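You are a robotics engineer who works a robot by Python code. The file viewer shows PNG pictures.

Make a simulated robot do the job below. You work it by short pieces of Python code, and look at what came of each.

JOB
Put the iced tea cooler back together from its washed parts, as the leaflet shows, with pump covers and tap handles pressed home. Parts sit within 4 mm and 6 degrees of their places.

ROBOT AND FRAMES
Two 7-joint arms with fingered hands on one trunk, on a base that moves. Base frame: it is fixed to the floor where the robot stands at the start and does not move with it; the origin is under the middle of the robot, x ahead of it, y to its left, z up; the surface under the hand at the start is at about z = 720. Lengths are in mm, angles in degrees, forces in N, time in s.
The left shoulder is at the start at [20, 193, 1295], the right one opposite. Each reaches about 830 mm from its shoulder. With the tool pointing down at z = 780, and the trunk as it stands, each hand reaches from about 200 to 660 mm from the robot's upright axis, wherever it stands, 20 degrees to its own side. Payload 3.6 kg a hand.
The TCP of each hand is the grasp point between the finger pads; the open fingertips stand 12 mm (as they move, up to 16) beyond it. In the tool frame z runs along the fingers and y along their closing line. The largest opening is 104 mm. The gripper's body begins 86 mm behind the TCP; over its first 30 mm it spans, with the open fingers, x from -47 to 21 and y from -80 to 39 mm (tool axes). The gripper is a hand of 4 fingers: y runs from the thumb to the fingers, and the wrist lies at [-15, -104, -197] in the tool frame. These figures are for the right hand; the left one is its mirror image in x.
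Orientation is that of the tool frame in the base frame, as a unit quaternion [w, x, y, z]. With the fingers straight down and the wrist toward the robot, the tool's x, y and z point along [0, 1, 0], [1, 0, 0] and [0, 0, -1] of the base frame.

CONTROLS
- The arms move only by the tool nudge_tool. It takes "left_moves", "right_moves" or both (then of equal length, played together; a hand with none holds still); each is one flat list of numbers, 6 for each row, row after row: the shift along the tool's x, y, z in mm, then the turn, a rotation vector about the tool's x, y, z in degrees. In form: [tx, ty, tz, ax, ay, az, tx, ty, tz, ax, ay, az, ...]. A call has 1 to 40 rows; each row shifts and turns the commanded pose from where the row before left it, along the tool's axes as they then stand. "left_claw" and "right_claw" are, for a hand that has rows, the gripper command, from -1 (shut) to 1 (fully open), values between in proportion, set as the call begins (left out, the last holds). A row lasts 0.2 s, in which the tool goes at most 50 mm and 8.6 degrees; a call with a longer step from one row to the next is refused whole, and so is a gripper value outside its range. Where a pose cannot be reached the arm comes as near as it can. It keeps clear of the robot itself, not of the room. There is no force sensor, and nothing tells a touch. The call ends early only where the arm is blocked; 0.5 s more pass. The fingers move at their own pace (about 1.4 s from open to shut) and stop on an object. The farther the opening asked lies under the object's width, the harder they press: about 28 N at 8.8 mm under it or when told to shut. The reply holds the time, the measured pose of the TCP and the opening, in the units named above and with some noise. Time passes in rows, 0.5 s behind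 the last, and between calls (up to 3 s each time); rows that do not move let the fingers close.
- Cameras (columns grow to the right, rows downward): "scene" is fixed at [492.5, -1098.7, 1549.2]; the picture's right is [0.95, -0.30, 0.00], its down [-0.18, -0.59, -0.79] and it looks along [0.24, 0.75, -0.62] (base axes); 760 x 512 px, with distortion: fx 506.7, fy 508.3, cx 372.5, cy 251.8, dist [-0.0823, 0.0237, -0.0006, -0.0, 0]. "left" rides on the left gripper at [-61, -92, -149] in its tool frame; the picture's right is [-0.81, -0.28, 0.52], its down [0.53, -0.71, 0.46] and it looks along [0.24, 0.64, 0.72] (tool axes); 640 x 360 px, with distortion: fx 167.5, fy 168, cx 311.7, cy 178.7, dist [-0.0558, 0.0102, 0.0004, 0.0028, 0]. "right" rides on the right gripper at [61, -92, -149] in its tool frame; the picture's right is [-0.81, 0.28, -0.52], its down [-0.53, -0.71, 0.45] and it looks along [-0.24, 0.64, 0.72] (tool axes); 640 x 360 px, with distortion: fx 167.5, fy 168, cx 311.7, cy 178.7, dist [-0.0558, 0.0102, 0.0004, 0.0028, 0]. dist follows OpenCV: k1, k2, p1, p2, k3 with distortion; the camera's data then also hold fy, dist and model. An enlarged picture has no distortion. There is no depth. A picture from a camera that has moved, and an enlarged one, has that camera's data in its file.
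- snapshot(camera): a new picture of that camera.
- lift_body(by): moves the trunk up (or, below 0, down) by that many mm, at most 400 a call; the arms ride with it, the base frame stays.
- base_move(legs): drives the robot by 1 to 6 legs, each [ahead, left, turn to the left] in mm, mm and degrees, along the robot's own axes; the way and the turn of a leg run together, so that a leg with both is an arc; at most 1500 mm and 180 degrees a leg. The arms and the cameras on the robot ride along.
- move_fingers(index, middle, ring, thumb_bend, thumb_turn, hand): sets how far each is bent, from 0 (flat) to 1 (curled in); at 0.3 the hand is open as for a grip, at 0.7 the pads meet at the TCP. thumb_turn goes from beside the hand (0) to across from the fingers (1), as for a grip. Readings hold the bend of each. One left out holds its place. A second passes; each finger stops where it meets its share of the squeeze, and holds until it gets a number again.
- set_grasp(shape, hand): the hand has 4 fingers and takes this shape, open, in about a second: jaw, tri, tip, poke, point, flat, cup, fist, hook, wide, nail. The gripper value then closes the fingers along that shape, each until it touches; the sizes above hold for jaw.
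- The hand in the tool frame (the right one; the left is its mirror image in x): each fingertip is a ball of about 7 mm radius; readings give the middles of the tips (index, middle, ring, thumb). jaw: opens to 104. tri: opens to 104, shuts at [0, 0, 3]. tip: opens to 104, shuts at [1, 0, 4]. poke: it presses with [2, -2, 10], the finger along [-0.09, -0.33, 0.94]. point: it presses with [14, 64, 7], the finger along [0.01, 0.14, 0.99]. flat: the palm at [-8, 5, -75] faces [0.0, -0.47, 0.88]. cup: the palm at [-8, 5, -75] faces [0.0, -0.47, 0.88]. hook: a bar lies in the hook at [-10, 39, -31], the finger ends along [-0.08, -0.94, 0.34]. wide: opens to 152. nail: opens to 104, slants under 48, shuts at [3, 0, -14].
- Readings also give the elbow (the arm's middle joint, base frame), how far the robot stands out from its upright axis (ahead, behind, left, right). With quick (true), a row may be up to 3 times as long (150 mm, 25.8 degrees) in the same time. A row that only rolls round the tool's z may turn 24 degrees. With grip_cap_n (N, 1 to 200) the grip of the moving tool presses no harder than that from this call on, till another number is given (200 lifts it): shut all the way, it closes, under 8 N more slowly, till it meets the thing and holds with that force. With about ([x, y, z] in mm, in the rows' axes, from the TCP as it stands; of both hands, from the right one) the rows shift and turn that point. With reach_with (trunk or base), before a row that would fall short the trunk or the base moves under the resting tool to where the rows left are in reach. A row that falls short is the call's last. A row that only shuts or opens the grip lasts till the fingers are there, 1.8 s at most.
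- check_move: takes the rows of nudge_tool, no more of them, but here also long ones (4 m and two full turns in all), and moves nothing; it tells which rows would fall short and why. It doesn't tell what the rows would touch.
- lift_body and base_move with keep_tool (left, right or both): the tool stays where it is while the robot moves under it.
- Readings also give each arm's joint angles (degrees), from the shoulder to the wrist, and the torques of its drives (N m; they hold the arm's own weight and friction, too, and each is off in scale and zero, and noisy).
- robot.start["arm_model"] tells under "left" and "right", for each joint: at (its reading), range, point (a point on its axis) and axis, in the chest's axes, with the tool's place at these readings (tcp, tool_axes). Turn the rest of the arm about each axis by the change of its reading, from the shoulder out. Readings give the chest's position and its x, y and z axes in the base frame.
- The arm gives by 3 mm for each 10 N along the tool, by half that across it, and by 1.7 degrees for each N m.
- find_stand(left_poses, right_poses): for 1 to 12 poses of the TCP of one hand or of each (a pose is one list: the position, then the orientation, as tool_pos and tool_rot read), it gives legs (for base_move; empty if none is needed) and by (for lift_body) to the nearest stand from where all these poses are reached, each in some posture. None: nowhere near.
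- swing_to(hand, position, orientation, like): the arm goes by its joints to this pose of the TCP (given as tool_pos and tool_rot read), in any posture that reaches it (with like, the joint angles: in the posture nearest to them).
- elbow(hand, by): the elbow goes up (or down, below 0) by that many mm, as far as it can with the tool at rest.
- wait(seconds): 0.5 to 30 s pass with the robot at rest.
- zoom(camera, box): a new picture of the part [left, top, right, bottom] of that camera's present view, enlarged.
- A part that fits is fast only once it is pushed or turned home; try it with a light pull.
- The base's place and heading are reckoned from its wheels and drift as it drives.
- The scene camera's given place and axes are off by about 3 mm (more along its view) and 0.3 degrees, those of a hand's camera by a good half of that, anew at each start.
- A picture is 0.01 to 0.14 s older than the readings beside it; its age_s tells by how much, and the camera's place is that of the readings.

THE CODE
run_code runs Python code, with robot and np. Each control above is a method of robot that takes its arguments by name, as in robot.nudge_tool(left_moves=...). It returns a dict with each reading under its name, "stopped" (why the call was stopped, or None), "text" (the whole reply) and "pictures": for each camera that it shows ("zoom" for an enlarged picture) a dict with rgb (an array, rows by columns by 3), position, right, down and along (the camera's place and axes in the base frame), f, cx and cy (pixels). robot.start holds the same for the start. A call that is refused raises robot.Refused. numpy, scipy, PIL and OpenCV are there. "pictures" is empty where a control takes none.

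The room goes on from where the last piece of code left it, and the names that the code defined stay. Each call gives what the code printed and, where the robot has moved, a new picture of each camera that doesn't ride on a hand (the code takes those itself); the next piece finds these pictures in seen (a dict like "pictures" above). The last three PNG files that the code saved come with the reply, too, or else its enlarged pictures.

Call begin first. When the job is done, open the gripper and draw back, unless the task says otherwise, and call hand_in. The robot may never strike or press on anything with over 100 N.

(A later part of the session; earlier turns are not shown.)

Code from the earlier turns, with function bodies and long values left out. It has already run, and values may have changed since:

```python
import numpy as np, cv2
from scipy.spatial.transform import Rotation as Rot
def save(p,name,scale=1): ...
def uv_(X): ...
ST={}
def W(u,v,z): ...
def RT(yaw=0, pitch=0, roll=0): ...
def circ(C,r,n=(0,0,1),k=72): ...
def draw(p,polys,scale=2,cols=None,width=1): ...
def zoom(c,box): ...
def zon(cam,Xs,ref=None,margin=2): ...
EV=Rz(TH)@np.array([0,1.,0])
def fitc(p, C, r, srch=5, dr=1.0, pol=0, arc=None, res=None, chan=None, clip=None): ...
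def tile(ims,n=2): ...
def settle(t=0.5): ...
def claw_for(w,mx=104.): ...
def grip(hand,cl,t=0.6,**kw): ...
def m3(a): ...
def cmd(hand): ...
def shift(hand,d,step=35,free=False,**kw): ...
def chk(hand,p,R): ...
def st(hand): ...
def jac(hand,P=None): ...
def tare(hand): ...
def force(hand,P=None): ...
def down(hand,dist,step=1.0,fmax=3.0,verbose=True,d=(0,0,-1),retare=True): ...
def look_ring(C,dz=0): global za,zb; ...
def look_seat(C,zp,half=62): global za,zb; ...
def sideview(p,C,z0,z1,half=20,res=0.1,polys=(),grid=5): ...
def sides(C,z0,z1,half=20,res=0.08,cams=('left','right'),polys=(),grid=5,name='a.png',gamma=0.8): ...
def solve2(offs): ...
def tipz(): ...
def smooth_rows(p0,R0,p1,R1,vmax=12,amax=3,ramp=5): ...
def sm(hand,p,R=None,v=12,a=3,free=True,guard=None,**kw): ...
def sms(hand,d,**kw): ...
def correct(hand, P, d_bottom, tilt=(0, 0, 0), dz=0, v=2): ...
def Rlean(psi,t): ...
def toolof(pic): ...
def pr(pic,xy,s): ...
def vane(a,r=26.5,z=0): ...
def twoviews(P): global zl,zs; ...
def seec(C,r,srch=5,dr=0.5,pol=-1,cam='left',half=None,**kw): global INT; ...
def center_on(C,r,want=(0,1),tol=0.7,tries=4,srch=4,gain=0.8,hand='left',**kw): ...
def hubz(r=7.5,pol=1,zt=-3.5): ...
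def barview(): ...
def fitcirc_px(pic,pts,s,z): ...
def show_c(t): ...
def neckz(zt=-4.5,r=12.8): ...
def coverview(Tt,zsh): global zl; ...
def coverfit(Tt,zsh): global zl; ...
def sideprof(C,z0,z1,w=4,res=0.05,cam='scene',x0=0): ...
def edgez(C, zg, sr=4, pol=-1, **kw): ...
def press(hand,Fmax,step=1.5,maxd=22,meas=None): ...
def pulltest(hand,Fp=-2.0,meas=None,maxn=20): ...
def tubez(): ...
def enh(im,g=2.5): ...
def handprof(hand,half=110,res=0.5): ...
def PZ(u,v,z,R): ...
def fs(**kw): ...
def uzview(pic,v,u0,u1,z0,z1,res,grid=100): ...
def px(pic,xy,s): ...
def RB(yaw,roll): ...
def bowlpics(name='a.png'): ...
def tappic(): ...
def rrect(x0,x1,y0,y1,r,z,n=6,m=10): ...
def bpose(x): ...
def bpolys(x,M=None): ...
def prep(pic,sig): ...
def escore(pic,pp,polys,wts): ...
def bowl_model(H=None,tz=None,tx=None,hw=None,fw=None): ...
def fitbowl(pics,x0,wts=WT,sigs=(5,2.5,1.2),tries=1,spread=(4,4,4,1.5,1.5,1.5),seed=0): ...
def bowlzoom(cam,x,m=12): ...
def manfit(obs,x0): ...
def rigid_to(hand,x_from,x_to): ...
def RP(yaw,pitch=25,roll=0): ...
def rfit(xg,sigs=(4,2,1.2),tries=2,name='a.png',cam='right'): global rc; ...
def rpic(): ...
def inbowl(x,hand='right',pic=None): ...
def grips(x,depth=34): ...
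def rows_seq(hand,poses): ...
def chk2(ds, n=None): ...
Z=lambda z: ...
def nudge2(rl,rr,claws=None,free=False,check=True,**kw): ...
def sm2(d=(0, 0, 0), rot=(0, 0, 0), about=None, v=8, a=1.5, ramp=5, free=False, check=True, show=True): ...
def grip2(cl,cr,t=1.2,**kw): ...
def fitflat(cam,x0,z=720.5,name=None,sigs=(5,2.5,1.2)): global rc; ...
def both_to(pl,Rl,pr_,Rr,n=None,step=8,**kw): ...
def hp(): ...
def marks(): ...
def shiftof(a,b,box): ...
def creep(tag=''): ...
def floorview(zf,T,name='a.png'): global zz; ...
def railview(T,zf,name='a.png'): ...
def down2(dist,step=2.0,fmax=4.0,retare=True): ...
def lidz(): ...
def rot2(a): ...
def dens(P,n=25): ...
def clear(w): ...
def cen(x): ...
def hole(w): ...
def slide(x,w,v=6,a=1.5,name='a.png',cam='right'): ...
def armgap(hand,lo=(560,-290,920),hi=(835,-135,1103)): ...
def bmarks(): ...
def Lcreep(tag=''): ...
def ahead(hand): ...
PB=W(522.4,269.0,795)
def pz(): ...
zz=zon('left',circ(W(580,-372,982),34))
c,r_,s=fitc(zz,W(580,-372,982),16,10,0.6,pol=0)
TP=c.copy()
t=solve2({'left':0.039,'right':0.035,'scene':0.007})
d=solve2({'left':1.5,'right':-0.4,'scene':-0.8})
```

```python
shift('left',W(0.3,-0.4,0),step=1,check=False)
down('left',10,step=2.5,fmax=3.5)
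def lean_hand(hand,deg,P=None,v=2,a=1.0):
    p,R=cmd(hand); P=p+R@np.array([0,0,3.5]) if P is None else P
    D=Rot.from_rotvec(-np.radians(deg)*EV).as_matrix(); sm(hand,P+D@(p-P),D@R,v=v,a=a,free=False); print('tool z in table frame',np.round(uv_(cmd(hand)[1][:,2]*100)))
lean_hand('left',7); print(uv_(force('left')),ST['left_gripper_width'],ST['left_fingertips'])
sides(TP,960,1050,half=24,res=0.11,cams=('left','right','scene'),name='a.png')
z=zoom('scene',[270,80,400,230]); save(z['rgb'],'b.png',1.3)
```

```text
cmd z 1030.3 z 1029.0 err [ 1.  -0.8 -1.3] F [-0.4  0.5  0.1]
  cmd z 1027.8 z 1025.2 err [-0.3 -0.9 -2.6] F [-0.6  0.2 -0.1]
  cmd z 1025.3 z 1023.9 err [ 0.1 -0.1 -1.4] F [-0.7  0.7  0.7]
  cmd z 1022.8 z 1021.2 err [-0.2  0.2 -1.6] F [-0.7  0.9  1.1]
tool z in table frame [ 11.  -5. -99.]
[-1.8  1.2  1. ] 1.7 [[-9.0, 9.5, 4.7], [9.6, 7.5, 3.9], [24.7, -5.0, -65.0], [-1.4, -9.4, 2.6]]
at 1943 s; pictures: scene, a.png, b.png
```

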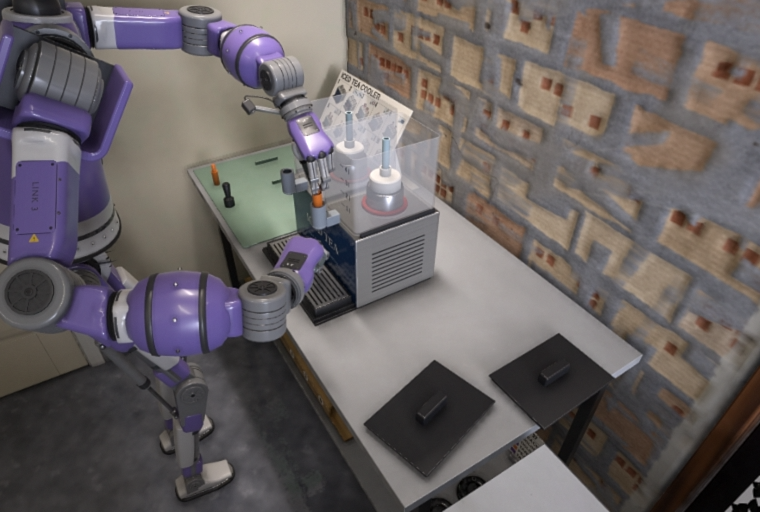

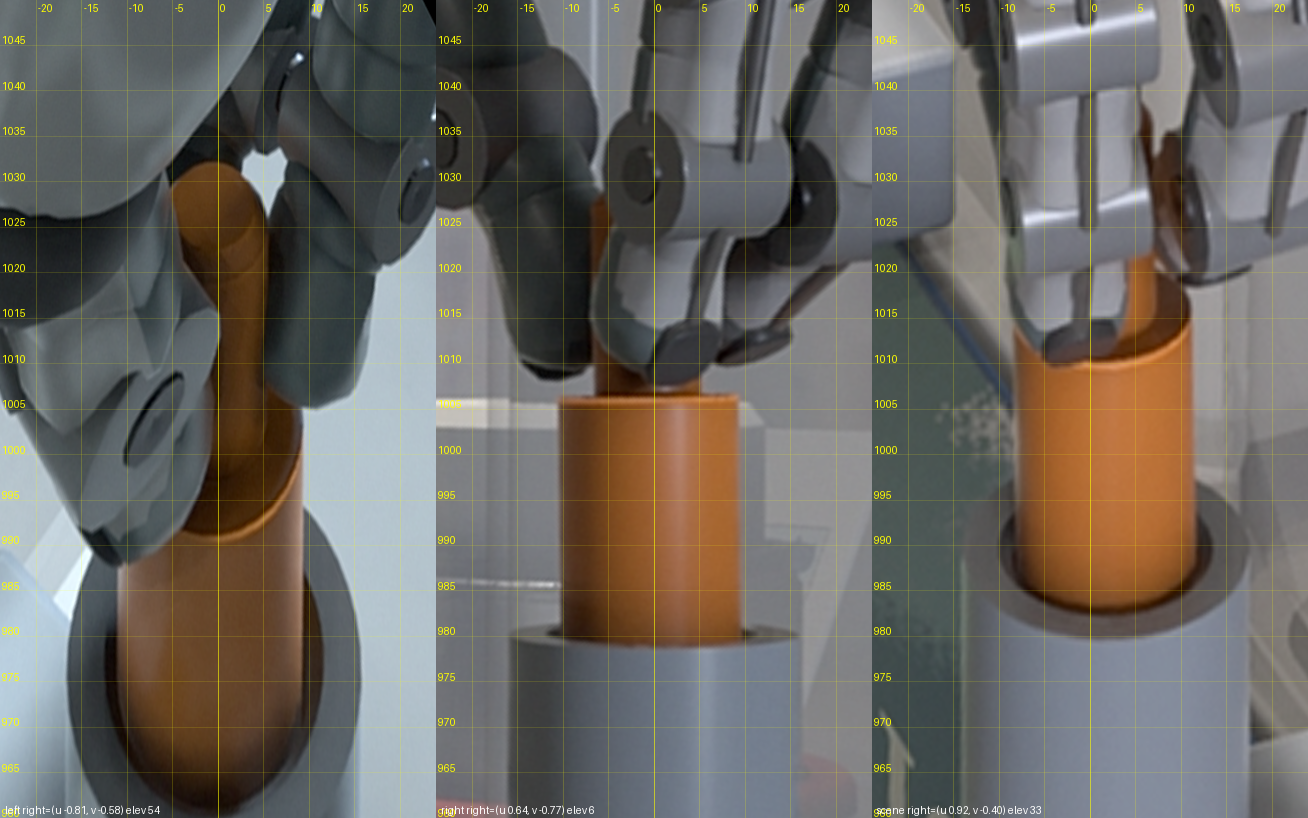

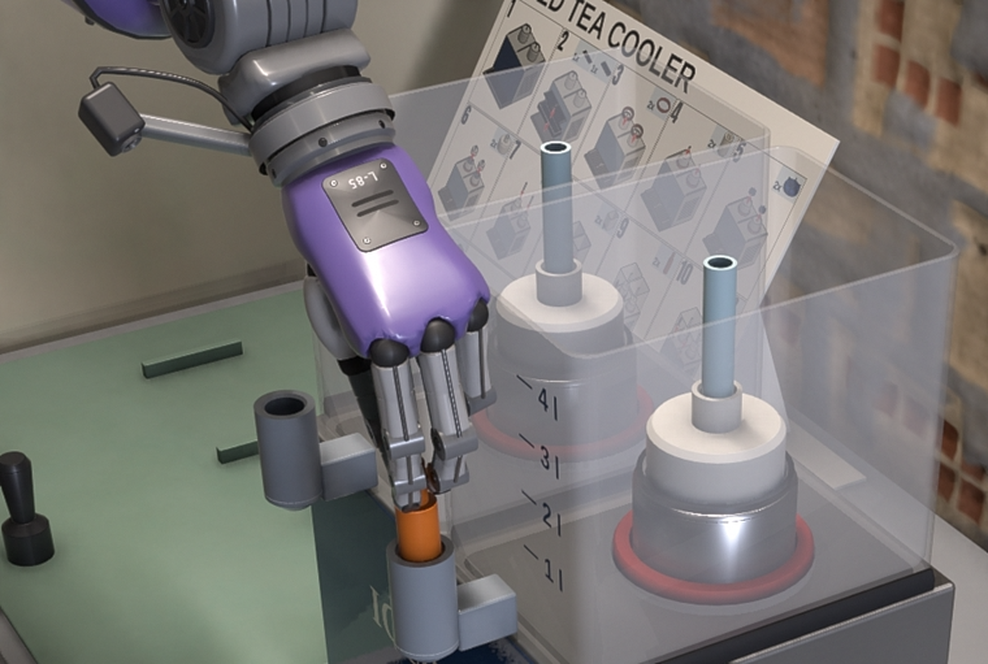

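```python
down('left',24,step=2,fmax=3.0)
print(ST['left_gripper_width'],ST['left_fingertips'])
sides(TP,960,1030,half=24,res=0.11,cams=('left','right','scene'),name='a.png')
```

```text
cmd z 1020.8 z 1017.5 err [-0.7 -0.3 -3.3] F [-0.1  0.1  0.1]
  cmd z 1018.8 z 1016.2 err [ 0.4 -0.  -2.6] F [ 0.2 -0.8 -0.6]
  cmd z 1016.8 z 1015.6 err [-0.4 -0.1 -1.2] F [-0.2 -0.   0.4]
  cmd z 1014.8 z 1013.5 err [-0.1  1.5 -1.3] F [-0.3  0.2  0.7]
  cmd z 1012.8 z 1010.5 err [ 0.1  1.  -2.3] F [ 0.  -0.2  0.2]
  cmd z 1010.8 z 1008.4 err [-0.3 -0.4 -2.4] F [-0.1  0.1  0.6]
  cmd z 1008.8 z 1008.8 err [ 0.8  0.9 -0. ] F [-0.2 -1.   0.5]
  cmd z 1006.8 z 1004.8 err [ 0.   1.5 -2. ] F [-0.2  0.   0.9]
  cmd z 1004.8 z 1002.9 err [-0.6  1.  -1.9] F [-0.   0.2  1.1]
  cmd z 1002.8 z 1001.3 err [-0.4  0.2 -1.5] F [0.3 0.2 0.4]
  cmd z 1000.8 z 998.3 err [ 0.4  0.4 -2.5] F [ 0.1 -0.5  0.3]
  cmd z 998.8 z 997.2 err [-0.1  0.8 -1.6] F [-0.1  0.2  1.1]
1.9 [[-9.0, 9.5, 4.7], [9.6, 7.5, 3.9], [24.7, -5.0, -65.0], [-0.9, -9.5, 3.3]]
at 1951 s; pictures: scene, a.png
```

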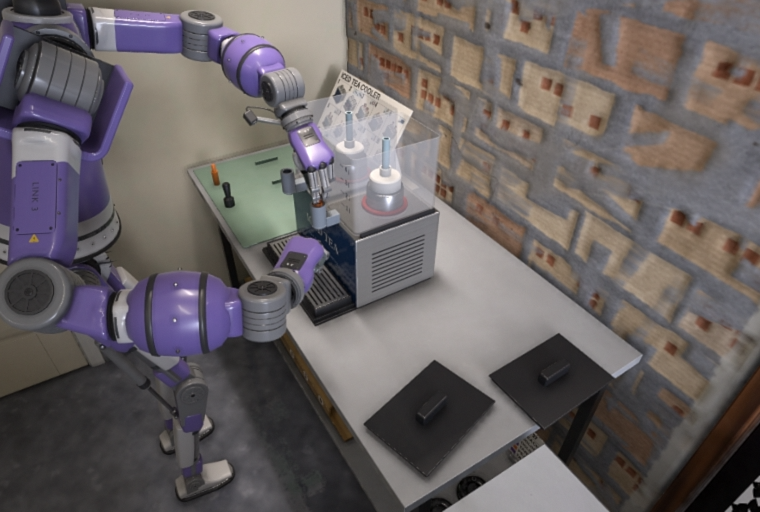

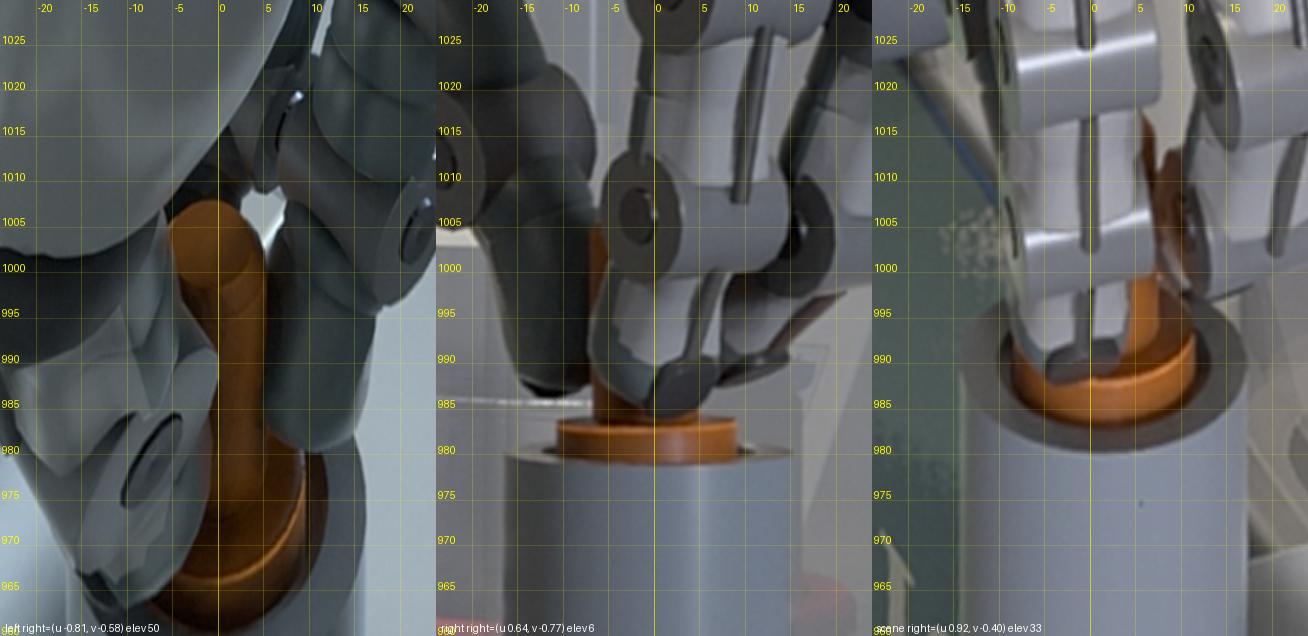

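```python
down('left',3,step=1,fmax=3.0,retare=False)
grip('left',claw_for(14),0.6); grip('left',claw_for(28),0.6)
p,R=cmd('left'); sm('left',p+Z(40),R,v=6)
sides(TP,960,1030,half=24,res=0.11,cams=('left','right','scene'),name='a.png')
```

```text
cmd z 997.8 z 995.2 err [ 1.1  0.1 -2.6] F [0.  0.3 0.8]
  cmd z 996.8 z 995.2 err [ 1.5  0.6 -1.6] F [ 0.4 -1.  -0.4]
  cmd z 995.8 z 993.0 err [ 1.  -0.  -2.8] F [-0.4  0.   0.1]
grip 12.0 [[-8.1, 13.9, 5.2], [9.3, 14.6, 4.3], [24.9, -6.8, -56.1], [0.6, -15.2, 3.0]]
grip 24.6 [[-9.0, 20.9, 4.8], [8.5, 20.5, 3.7], [24.9, -6.8, -56.1], [0.2, -22.1, 2.9]]
at 1959 s; pictures: scene, a.png
```

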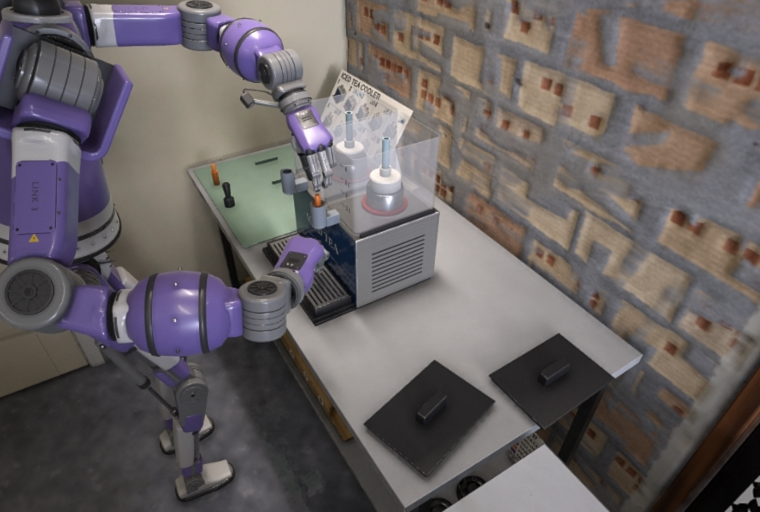

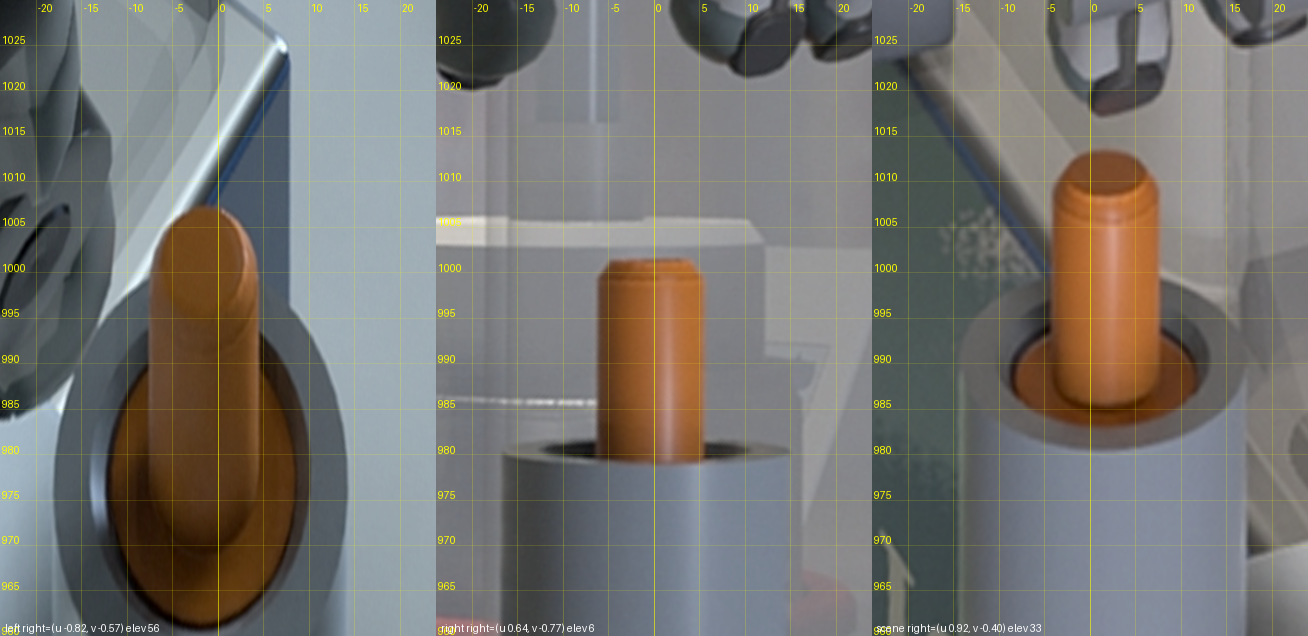

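```python
TPR=TP.copy()
sm('left',W(550,-369,1085),RT(-90),v=10,a=3)
sm('left',W(535,-120,1090),RT(-75),v=22,a=4); sm('left',W(545,100,1040),RT(-25),v=22,a=5)
Rk=RT(0)
sm('left',PB+Z(60),Rk,v=20,a=4); sm('left',PB+Z(18),Rk,v=7); st('left')
c,im=center_on(W(522.9,269.3,795.5),4.35,want=(0.2,1.0),tol=0.6,srch=4,hand='left',pol=0,dr=0.3,half=20)
save(im,'a.png')
```

```text
left [523.3 269.8 813.3] err [0.9 0.7 0.3] [ 0.1 -0.1 -0.2] w 24.6 q [  59   79 -102   99   -1  -19   93] elb [ 251  355 1237]
seen [523.4 268.4 795.5] 4.33 0.63 in tool [-1.9  1.4 16.3]
seen [523.8 268.5 795.5] 4.4 0.6 in tool [-0.9  1.4 17.5]
seen [522.9 266.8 795.5] 4.36 0.59 in tool [-0.4  0.5 16.3]
seen [524.6 268.3 795.5] 4.5 0.58 in tool [ 1.2  0.6 16.8]
seen [523.5 267.2 795.5] 4.38 0.64 in tool [ 0.5  1.8 16.8]
at 1977 s; pictures: scene, a.png
```

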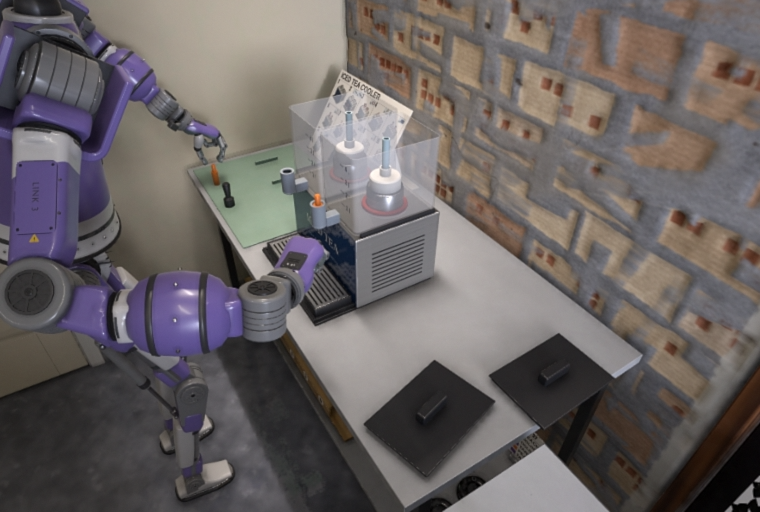

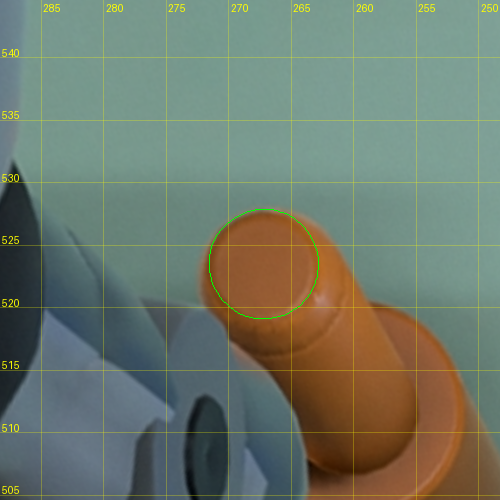

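```python
p,R=cmd('left'); sm('left',np.r_[p[:2],800],R,v=4)
c,im2=center_on(c,4.35,want=(0.2,1.2),tol=0.9,tries=2,srch=3,hand='left',pol=0,dr=0.3,half=20)
p,R=cmd('left'); sm('left',np.r_[p[:2],786.8],R,v=3); st('left')
PB=np.r_[c[:2],795.5]
grip('left',claw_for(17),0.6,grip_cap_n=8); grip('left',-1,1.4,grip_cap_n=8)
i0=pz()
p,R=cmd('left'); sm('left',p+Z(6),R,v=2); settle(1.0); st('left'); i1=pz()
sides(PB,720,810,half=22,res=0.12,cams=('left','right'),name='c.png')
settle(2.0); i2=pz(); save(tile([i0,i1,i2],3),'a.png')
```

```text
seen [524.  267.5 795.5] 4.52 0.58 in tool [0.9 1.5 3.4]
left [524.2 268.2 785.3] err [ 1.6  1.3 -1.4] [-0.1 -0.  -0.2] w 24.6 q [ 54  76 -98  94  -8 -19  99] elb [ 259  348 1218]
grip 15.8 [[-7.5, 14.2, 3.7], [9.1, 15.0, 3.8], [24.9, -6.8, -56.1], [-0.2, -17.0, 3.2]]
grip 1.1 [[-9.8, 7.9, 4.3], [8.5, 8.6, 4.1], [25.3, -3.7, -66.4], [0.7, -9.0, 3.2]]
left [524.2 268.5 792. ] err [ 1.5  1.5 -0.6] [-0.1 -0.  -0.2] w 2.7 q [ 55  76 -99  95  -6 -19  98] elb [ 258  351 1222]
at 1990 s; pictures: scene, c.png, a.png
```

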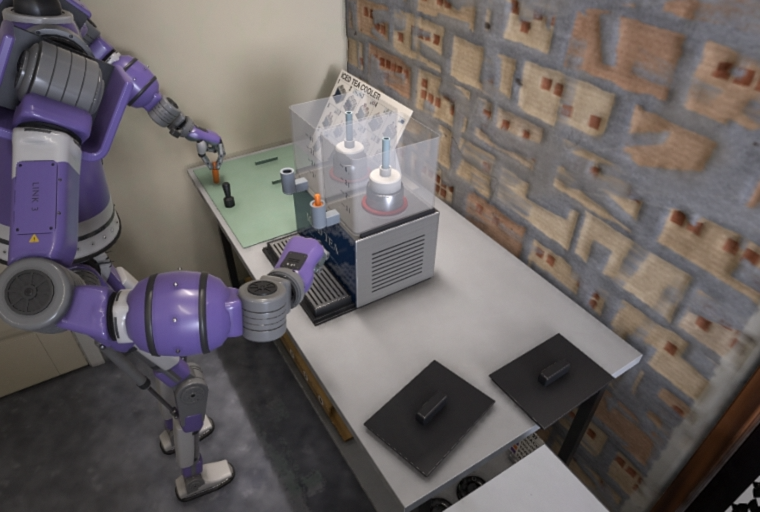

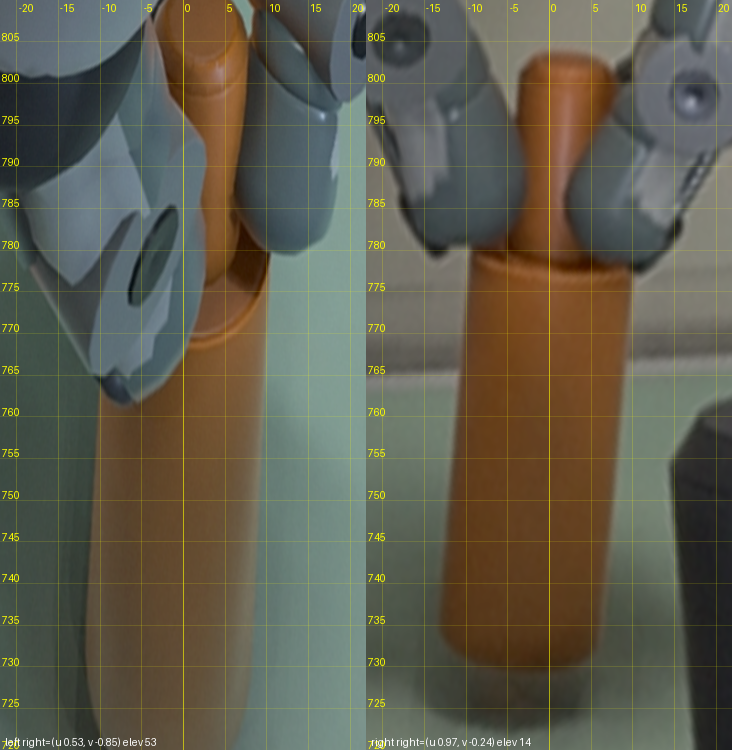

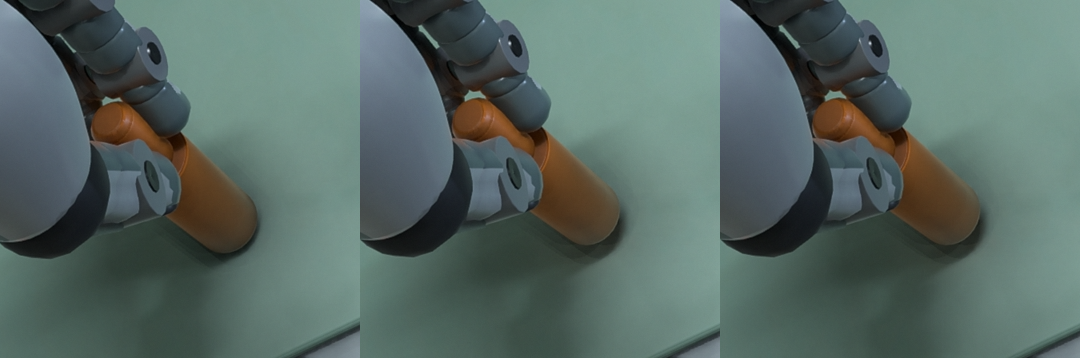

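```python
p,R=cmd('left'); sm('left',p+Z(110),R,v=9); ims=[pz()]
for p_,R_ in [(W(545,100,1040),RT(-25)),(W(535,-80,1090),RT(-70)),(W(555,-212,1085),RT(-90))]:
    t=chk('left',p_,R_); assert 'every row' in t,t
    sm('left',p_,R_,v=13,a=3); st('left'); ims.append(pz())
save(tile(ims,4),'c.png'); print(ST['left_gripper_width'],ST['left_fingertips'])
zz=zon('left',circ(W(578,-212,982),34)); c,r_,s=fitc(zz,W(578,-212,982),16,8,0.6,pol=0); print(uv_(c),r_,s); save(draw(zz,[circ(c,r_),circ(c,11.9)],1.0),'b.png')
TP=c.copy()
sm('left',np.r_[TP[:2],1062],RT(-90),v=5); st('left')
sides(TP,960,1065,half=24,res=0.12,cams=('left','right','scene'),name='a.png')
```

```text
left [ 546.2   99.5 1039.9] err [ 1.1 -0.4 -0.1] [ 0.   0.  -0.1] w 2.7 q [ 87  84 -88 133  60 -49  34] elb [ 255  359 1284]
left [ 534.1  -78.8 1089. ] err [-0.9  1.1 -0.9] [ 0.1 -0.2 -0.1] w 2.7 q [ 94  54 -84 126  85 -55   2] elb [ 393  290 1276]
left [ 554.4 -210.3 1085.2] err [-0.5  1.5  0.2] [ 0.3 -0.  -0.1] w 1.9 q [ 95  27 -85 105  93 -57 -14] elb [ 481  170 1272]
1.9 [[-9.8, 7.9, 4.3], [9.4, 7.3, 4.4], [25.3, -3.7, -66.4], [0.3, -8.4, 3.6]]
[ 577.6 -210.7  982. ] 15.822798176272169 0.31275848776270304
left [ 577.  -210.3 1060.8] err [-0.6  0.4 -1.1] [ 0.3 -0.   0. ] w 1.9 q [ 92  26 -86  99  94 -57 -20] elb [ 480  162 1254]
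at 2009 s; pictures: scene, c.png, b.png, a.png
```

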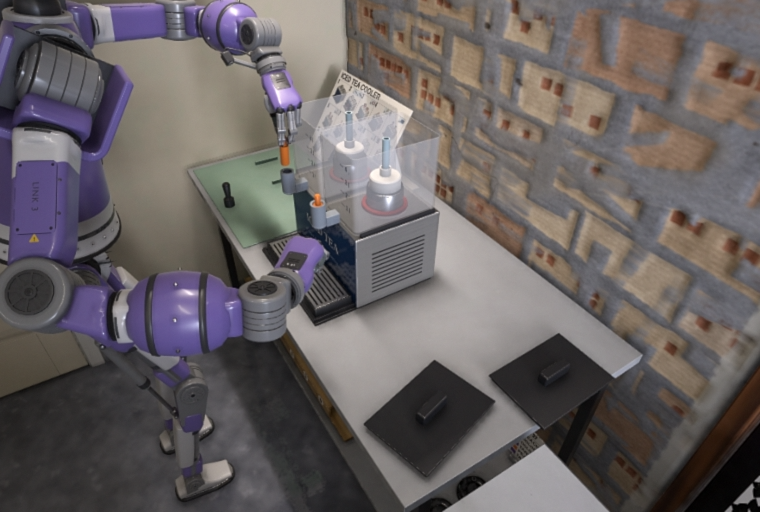

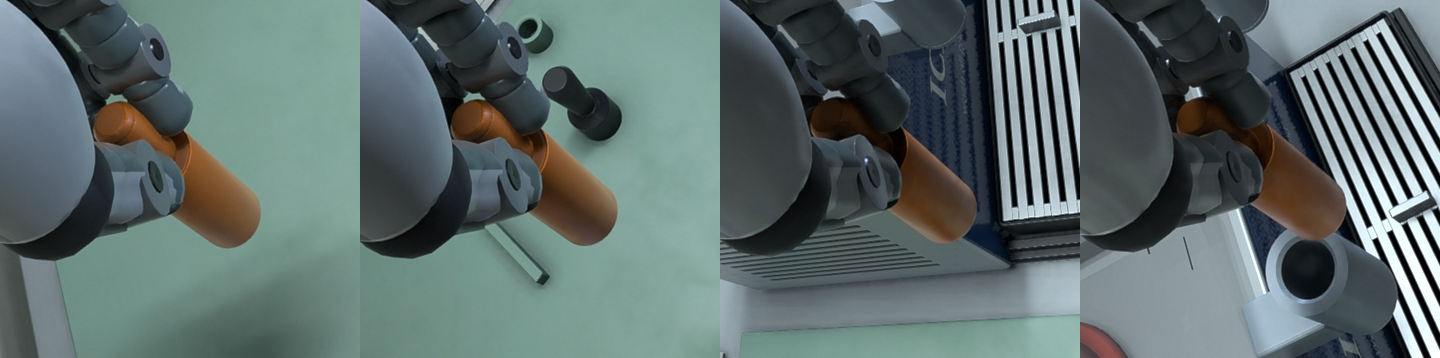

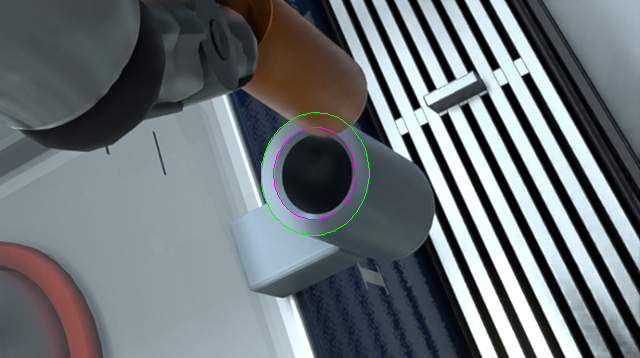

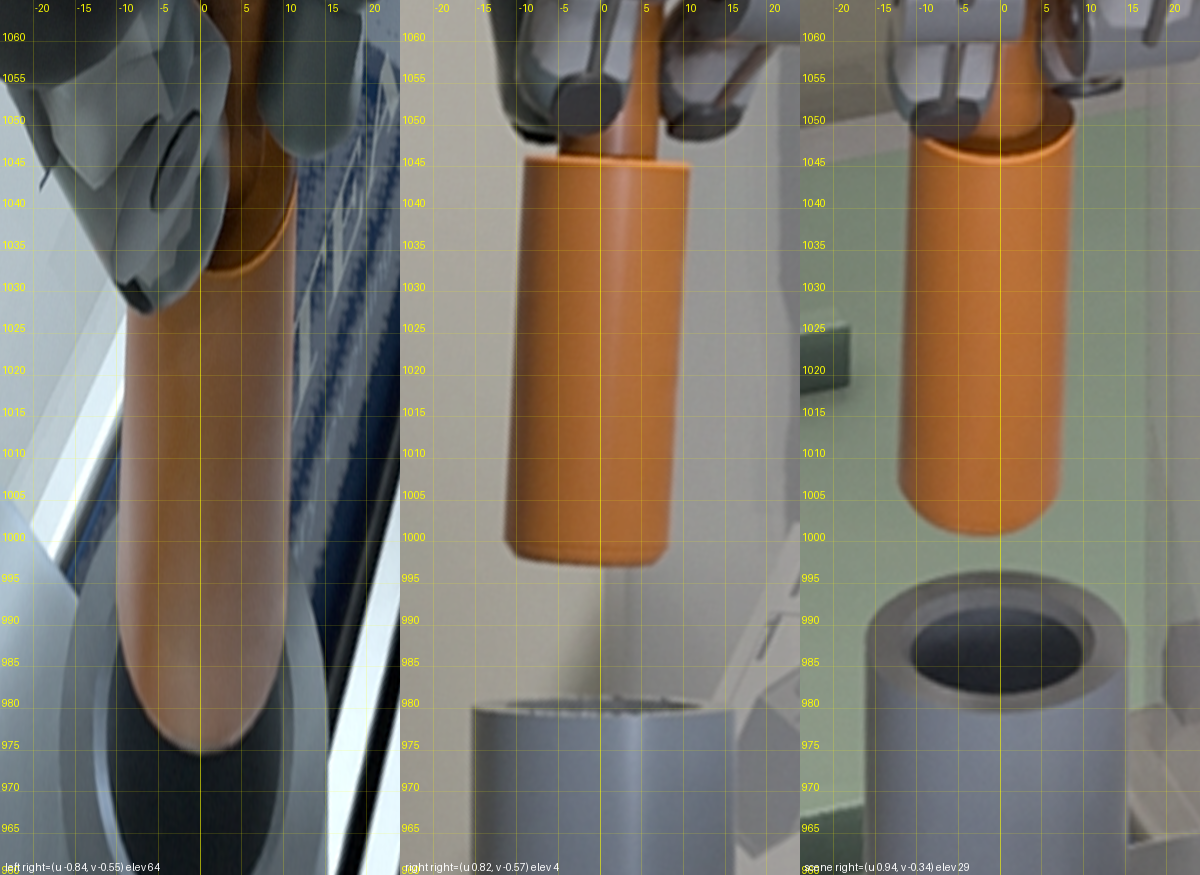

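```python
d=solve2({'left':1.15,'right':-2.0,'scene':-2.05}); t=solve2({'left':0.027,'right':0.058,'scene':0.036}); print(uv_(d),uv_(t*100))
correct('left',np.r_[TP[:2],999],d,t,dz=-13,v=3); st('left')
sides(TP,960,1050,half=24,res=0.11,cams=('left','right','scene'),name='a.png')
```

```text
[-1.9  0.8  0. ] [ 1.5 -7.4  0. ]
left [ 577.2 -206.1 1047.5] err [-1.3  0.7 -1.2] [ 0.1 -0.   0.1] w 0.1 q [ 88  29 -85 101  93 -52 -23] elb [ 473  177 1238]
at 2011 s; pictures: scene, a.png
```

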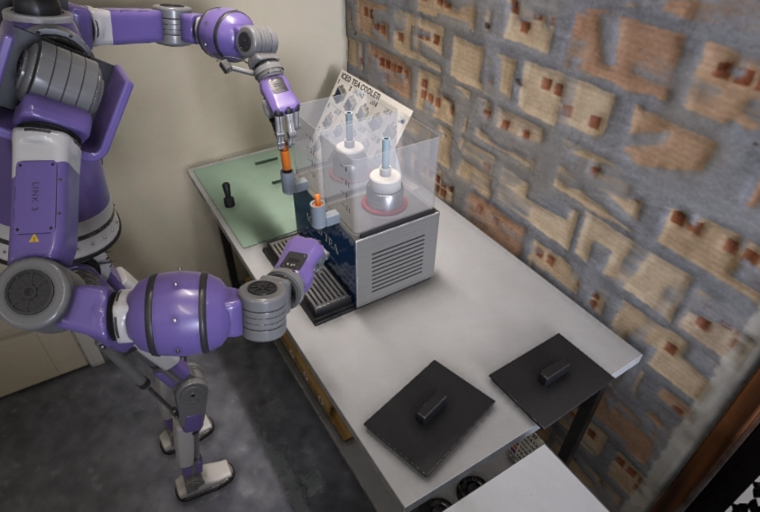

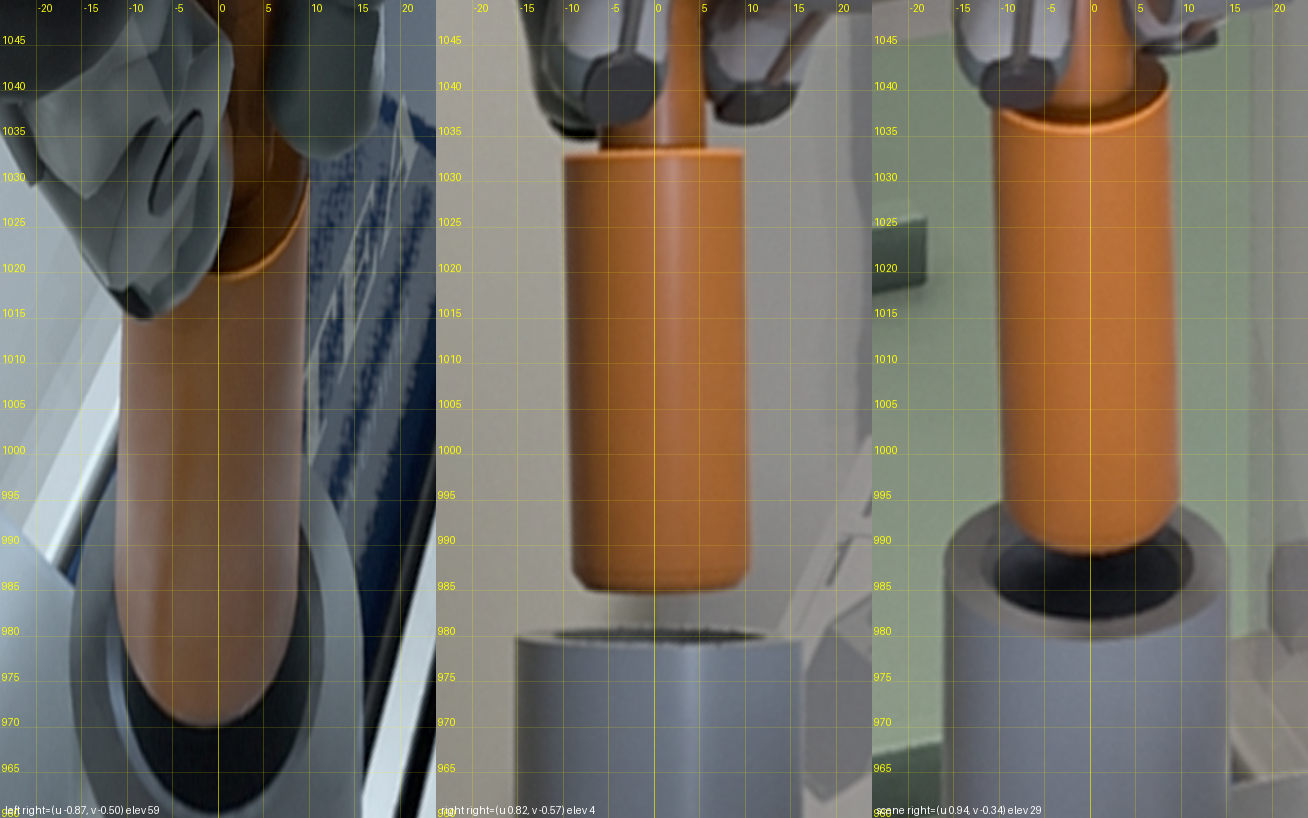

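```python
d=solve2({'left':-1.1,'right':0.35,'scene':0.5}); t=solve2({'left':0.026,'right':-0.02,'scene':-0.025}); print(uv_(d),uv_(t*100))
correct('left',np.r_[TP[:2],986],d*0.8,t*0.8,dz=-2,v=2)
down('left',14,step=2,fmax=3.5)
sides(TP,960,1050,half=24,res=0.11,cams=('left','right','scene'),name='a.png'); print(ST['left_gripper_width'],ST['left_fingertips'])
```

```text
[0.8 0.7 0. ] [-2.8 -0.4  0. ]
  cmd z 1044.7 z 1043.3 err [-0.3  1.3 -1.4] F [ 0.4  0.2 -0.4]
  cmd z 1042.7 z 1040.9 err [-1.6  1.1 -1.8] F [-0.2  0.2  0.3]
  cmd z 1040.7 z 1038.4 err [-2.9  0.5 -2.3] F [0.3 0.3 0.3]
  cmd z 1038.7 z 1036.4 err [-1.4  2.1 -2.3] F [0.1 0.1 0. ]
  cmd z 1036.7 z 1034.6 err [-0.7  1.  -2.1] F [0.1 0.3 0.4]
  cmd z 1034.7 z 1032.2 err [-0.7  1.3 -2.5] F [ 0.4  0.1 -0.4]
  cmd z 1032.7 z 1031.7 err [-0.4  0.6 -1. ] F [ 0.4  0.  -0.1]
1.7 [[-8.7, 8.3, 4.5], [9.7, 7.2, 4.0], [24.5, -3.9, -64.6], [0.3, -8.4, 3.6]]
at 2018 s; pictures: scene, a.png
```

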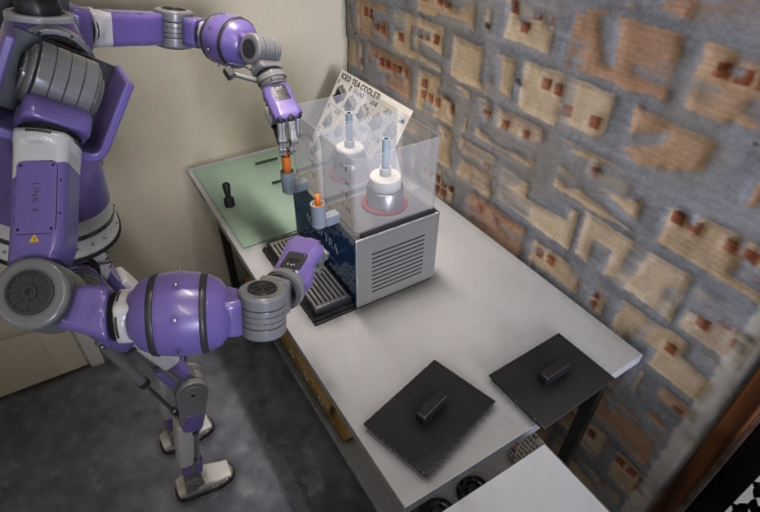

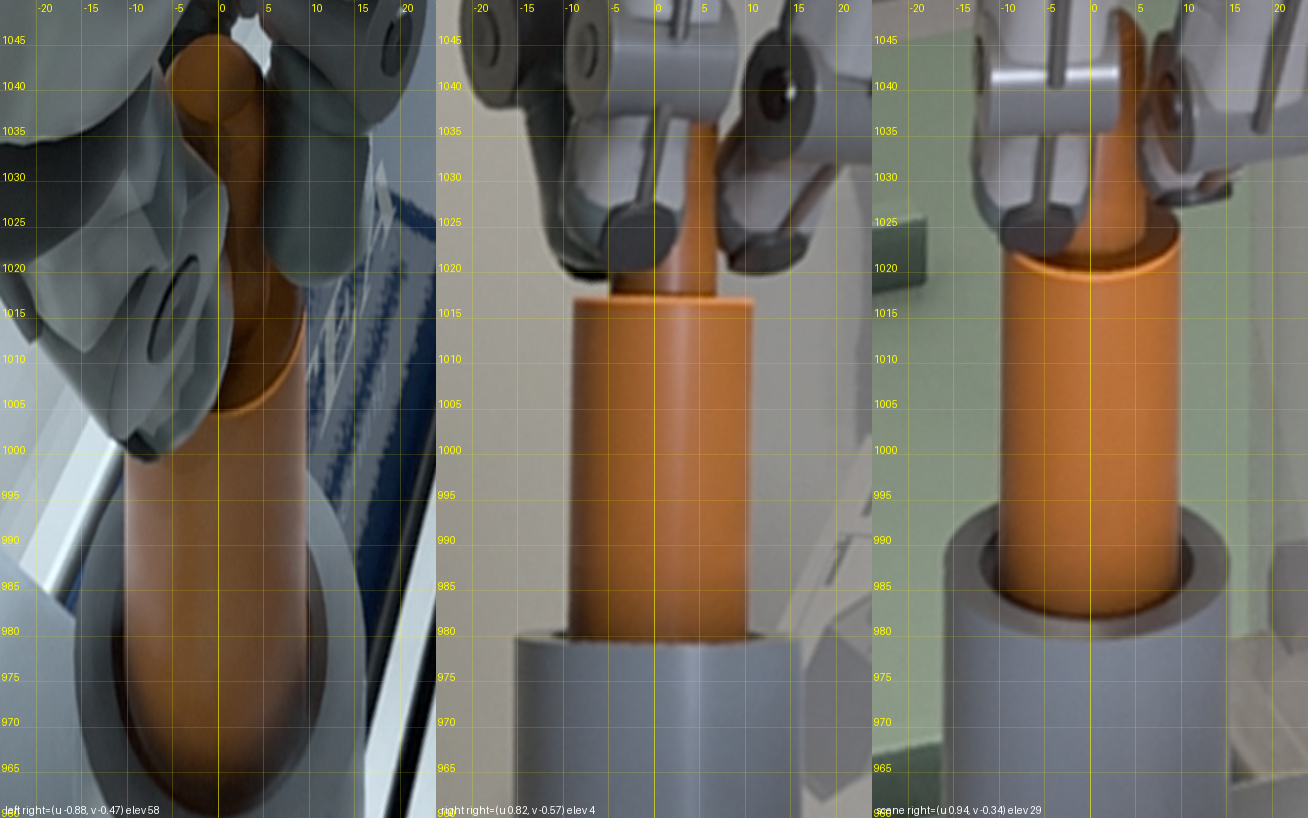

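```python
down('left',10,step=2.5,fmax=3.5)
lean_hand('left',7); print(uv_(force('left')),ST['left_gripper_width'],ST['left_fingertips'])
down('left',26,step=2,fmax=3.0)
sides(TP,960,1030,half=24,res=0.11,cams=('left','right','scene'),name='b.png')
```

```text
cmd z 1030.2 z 1028.1 err [ 0.4  0.  -2.1] F [ 0.1  0.1 -0.2]
  cmd z 1027.7 z 1026.3 err [ 0.3  0.9 -1.4] F [-0.3  0.4  0.6]
  cmd z 1025.2 z 1025.1 err [-0.7  0.3 -0.1] F [-0.1  0.1  0.2]
  cmd z 1022.7 z 1022.1 err [-0.7  0.3 -0.6] F [-0.3  0.5  0.8]
tool z in table frame [ 11.  -8. -99.]
[-1.9  1.   1.6] 1.1 [[-8.7, 8.3, 4.5], [9.7, 7.2, 4.0], [24.5, -3.9, -64.6], [0.5, -9.2, 3.2]]
  cmd z 1020.6 z 1021.3 err [-1.8  0.8  0.7] F [-0.1  0.3  0.2]
  cmd z 1018.6 z 1018.3 err [-1.7 -1.2 -0.3] F [-0.1  0.1 -0. ]
  cmd z 1016.6 z 1017.0 err [-1.8 -0.8  0.4] F [ 0.4 -0.6 -1.1]
  cmd z 1014.6 z 1014.2 err [-2.2 -1.  -0.4] F [ 0.2 -0.5 -0.5]
  cmd z 1012.6 z 1012.0 err [-1.8  1.  -0.6] F [ 0.2 -0.3 -0.5]
  cmd z 1010.6 z 1011.6 err [-0.5  0.   1. ] F [ 0.4 -0.3 -0.7]
  cmd z 1008.6 z 1006.9 err [ 0.4  0.8 -1.7] F [ 0.2 -0.6 -0.7]
  cmd z 1006.6 z 1005.0 err [ 0.4  1.  -1.6] F [-0.1 -0.5  0.3]
  cmd z 1004.6 z 1003.0 err [-0.6  1.6 -1.6] F [ 0.7 -1.4 -0.3]
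  cmd z 1002.6 z 1002.7 err [-0.1  1.4  0.1] F [ 0.1 -0.5 -0.7]
  cmd z 1000.6 z 1000.1 err [-0.1  2.7 -0.5] F [ 1.2 -1.4 -0.4]
  cmd z 998.6 z 999.2 err [-0.9  1.2  0.6] F [ 0.2 -0.2 -0.5]
  cmd z 996.6 z 996.1 err [-1.2  3.  -0.5] F [ 0.4 -0.1 -0. ]
at 2032 s; pictures: scene, b.png
```

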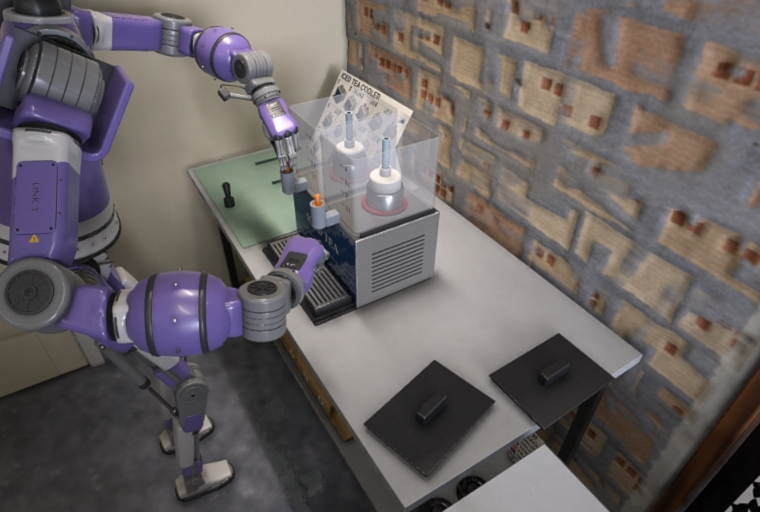

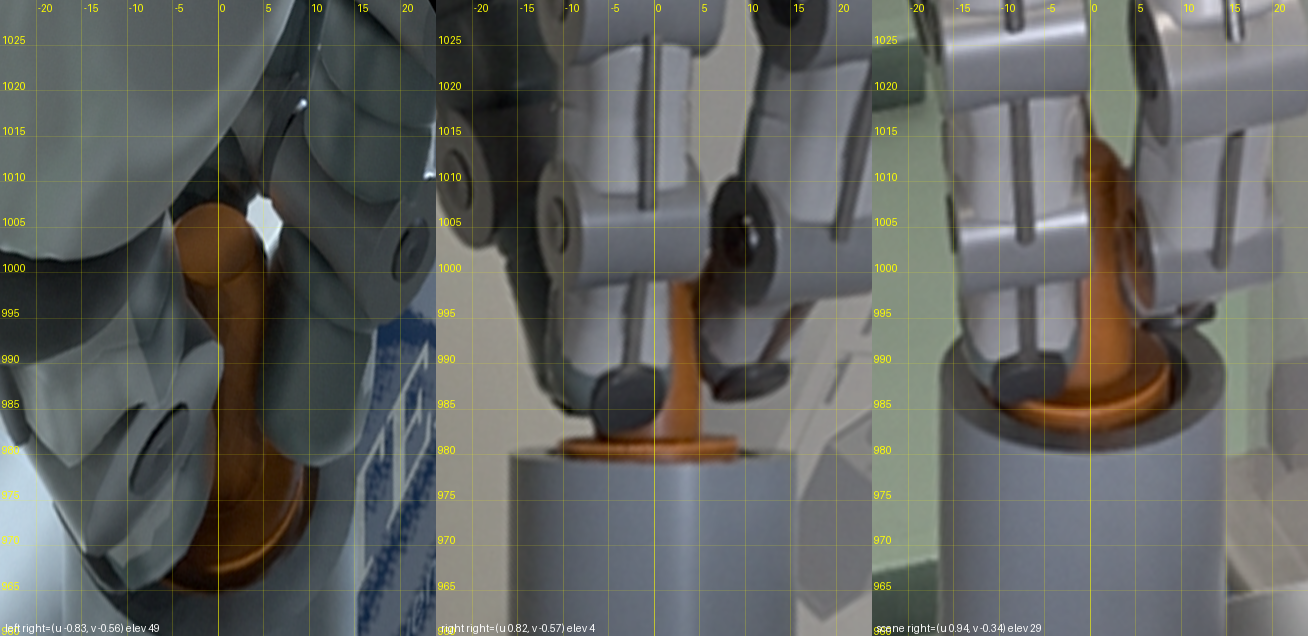

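```python
down('left',1,step=1,fmax=3.0,retare=False)
grip('left',claw_for(14),0.6); grip('left',claw_for(28),0.6)
p,R=cmd('left'); sm('left',p+Z(40),R,v=6)
sides(TP,960,1030,half=24,res=0.11,cams=('left','right','scene'),name='a.png')
TPL=TP.copy()
sm('left',W(550,-205,1085),RT(-90),v=10,a=3)
sm('left',W(535,-80,1090),RT(-70),v=22,a=4); sm('left',W(545,100,1000),RT(-20),v=22,a=5)
sm('left',W(545,140,880),RT(0),v=20,a=4); st('left')
HA=W(519,127,800); HB=W(720,66,800)
zz=zon('left',np.vstack([circ(HA,25),circ(HA-Z(76),25)])); save(enh(zz['rgb'],1.5),'b.png')
sides(HA,718,808,half=24,res=0.12,cams=('left','right','scene'),name='c.png',gamma=0.55)
```

```text
cmd z 995.6 z 996.0 err [-1.3  2.9  0.4] F [ 0.7 -0.6 -0.7]
grip 12.4 [[-8.3, 13.6, 3.6], [9.3, 14.1, 4.1], [25.0, -7.5, -55.3], [0.4, -15.3, 2.8]]
grip 25.7 [[-8.9, 21.0, 3.7], [8.7, 21.4, 3.9], [25.0, -7.5, -55.3], [-0.2, -22.3, 2.8]]
left [545.7 139.9 880.3] err [ 0.7 -0.1  0.3] [ 0.1 -0.  -0.2] w 25.5 q [ 63  74 -94 120  15 -48  80] elb [ 281  343 1227]
at 2051 s; pictures: scene, a.png, b.png, c.png
```

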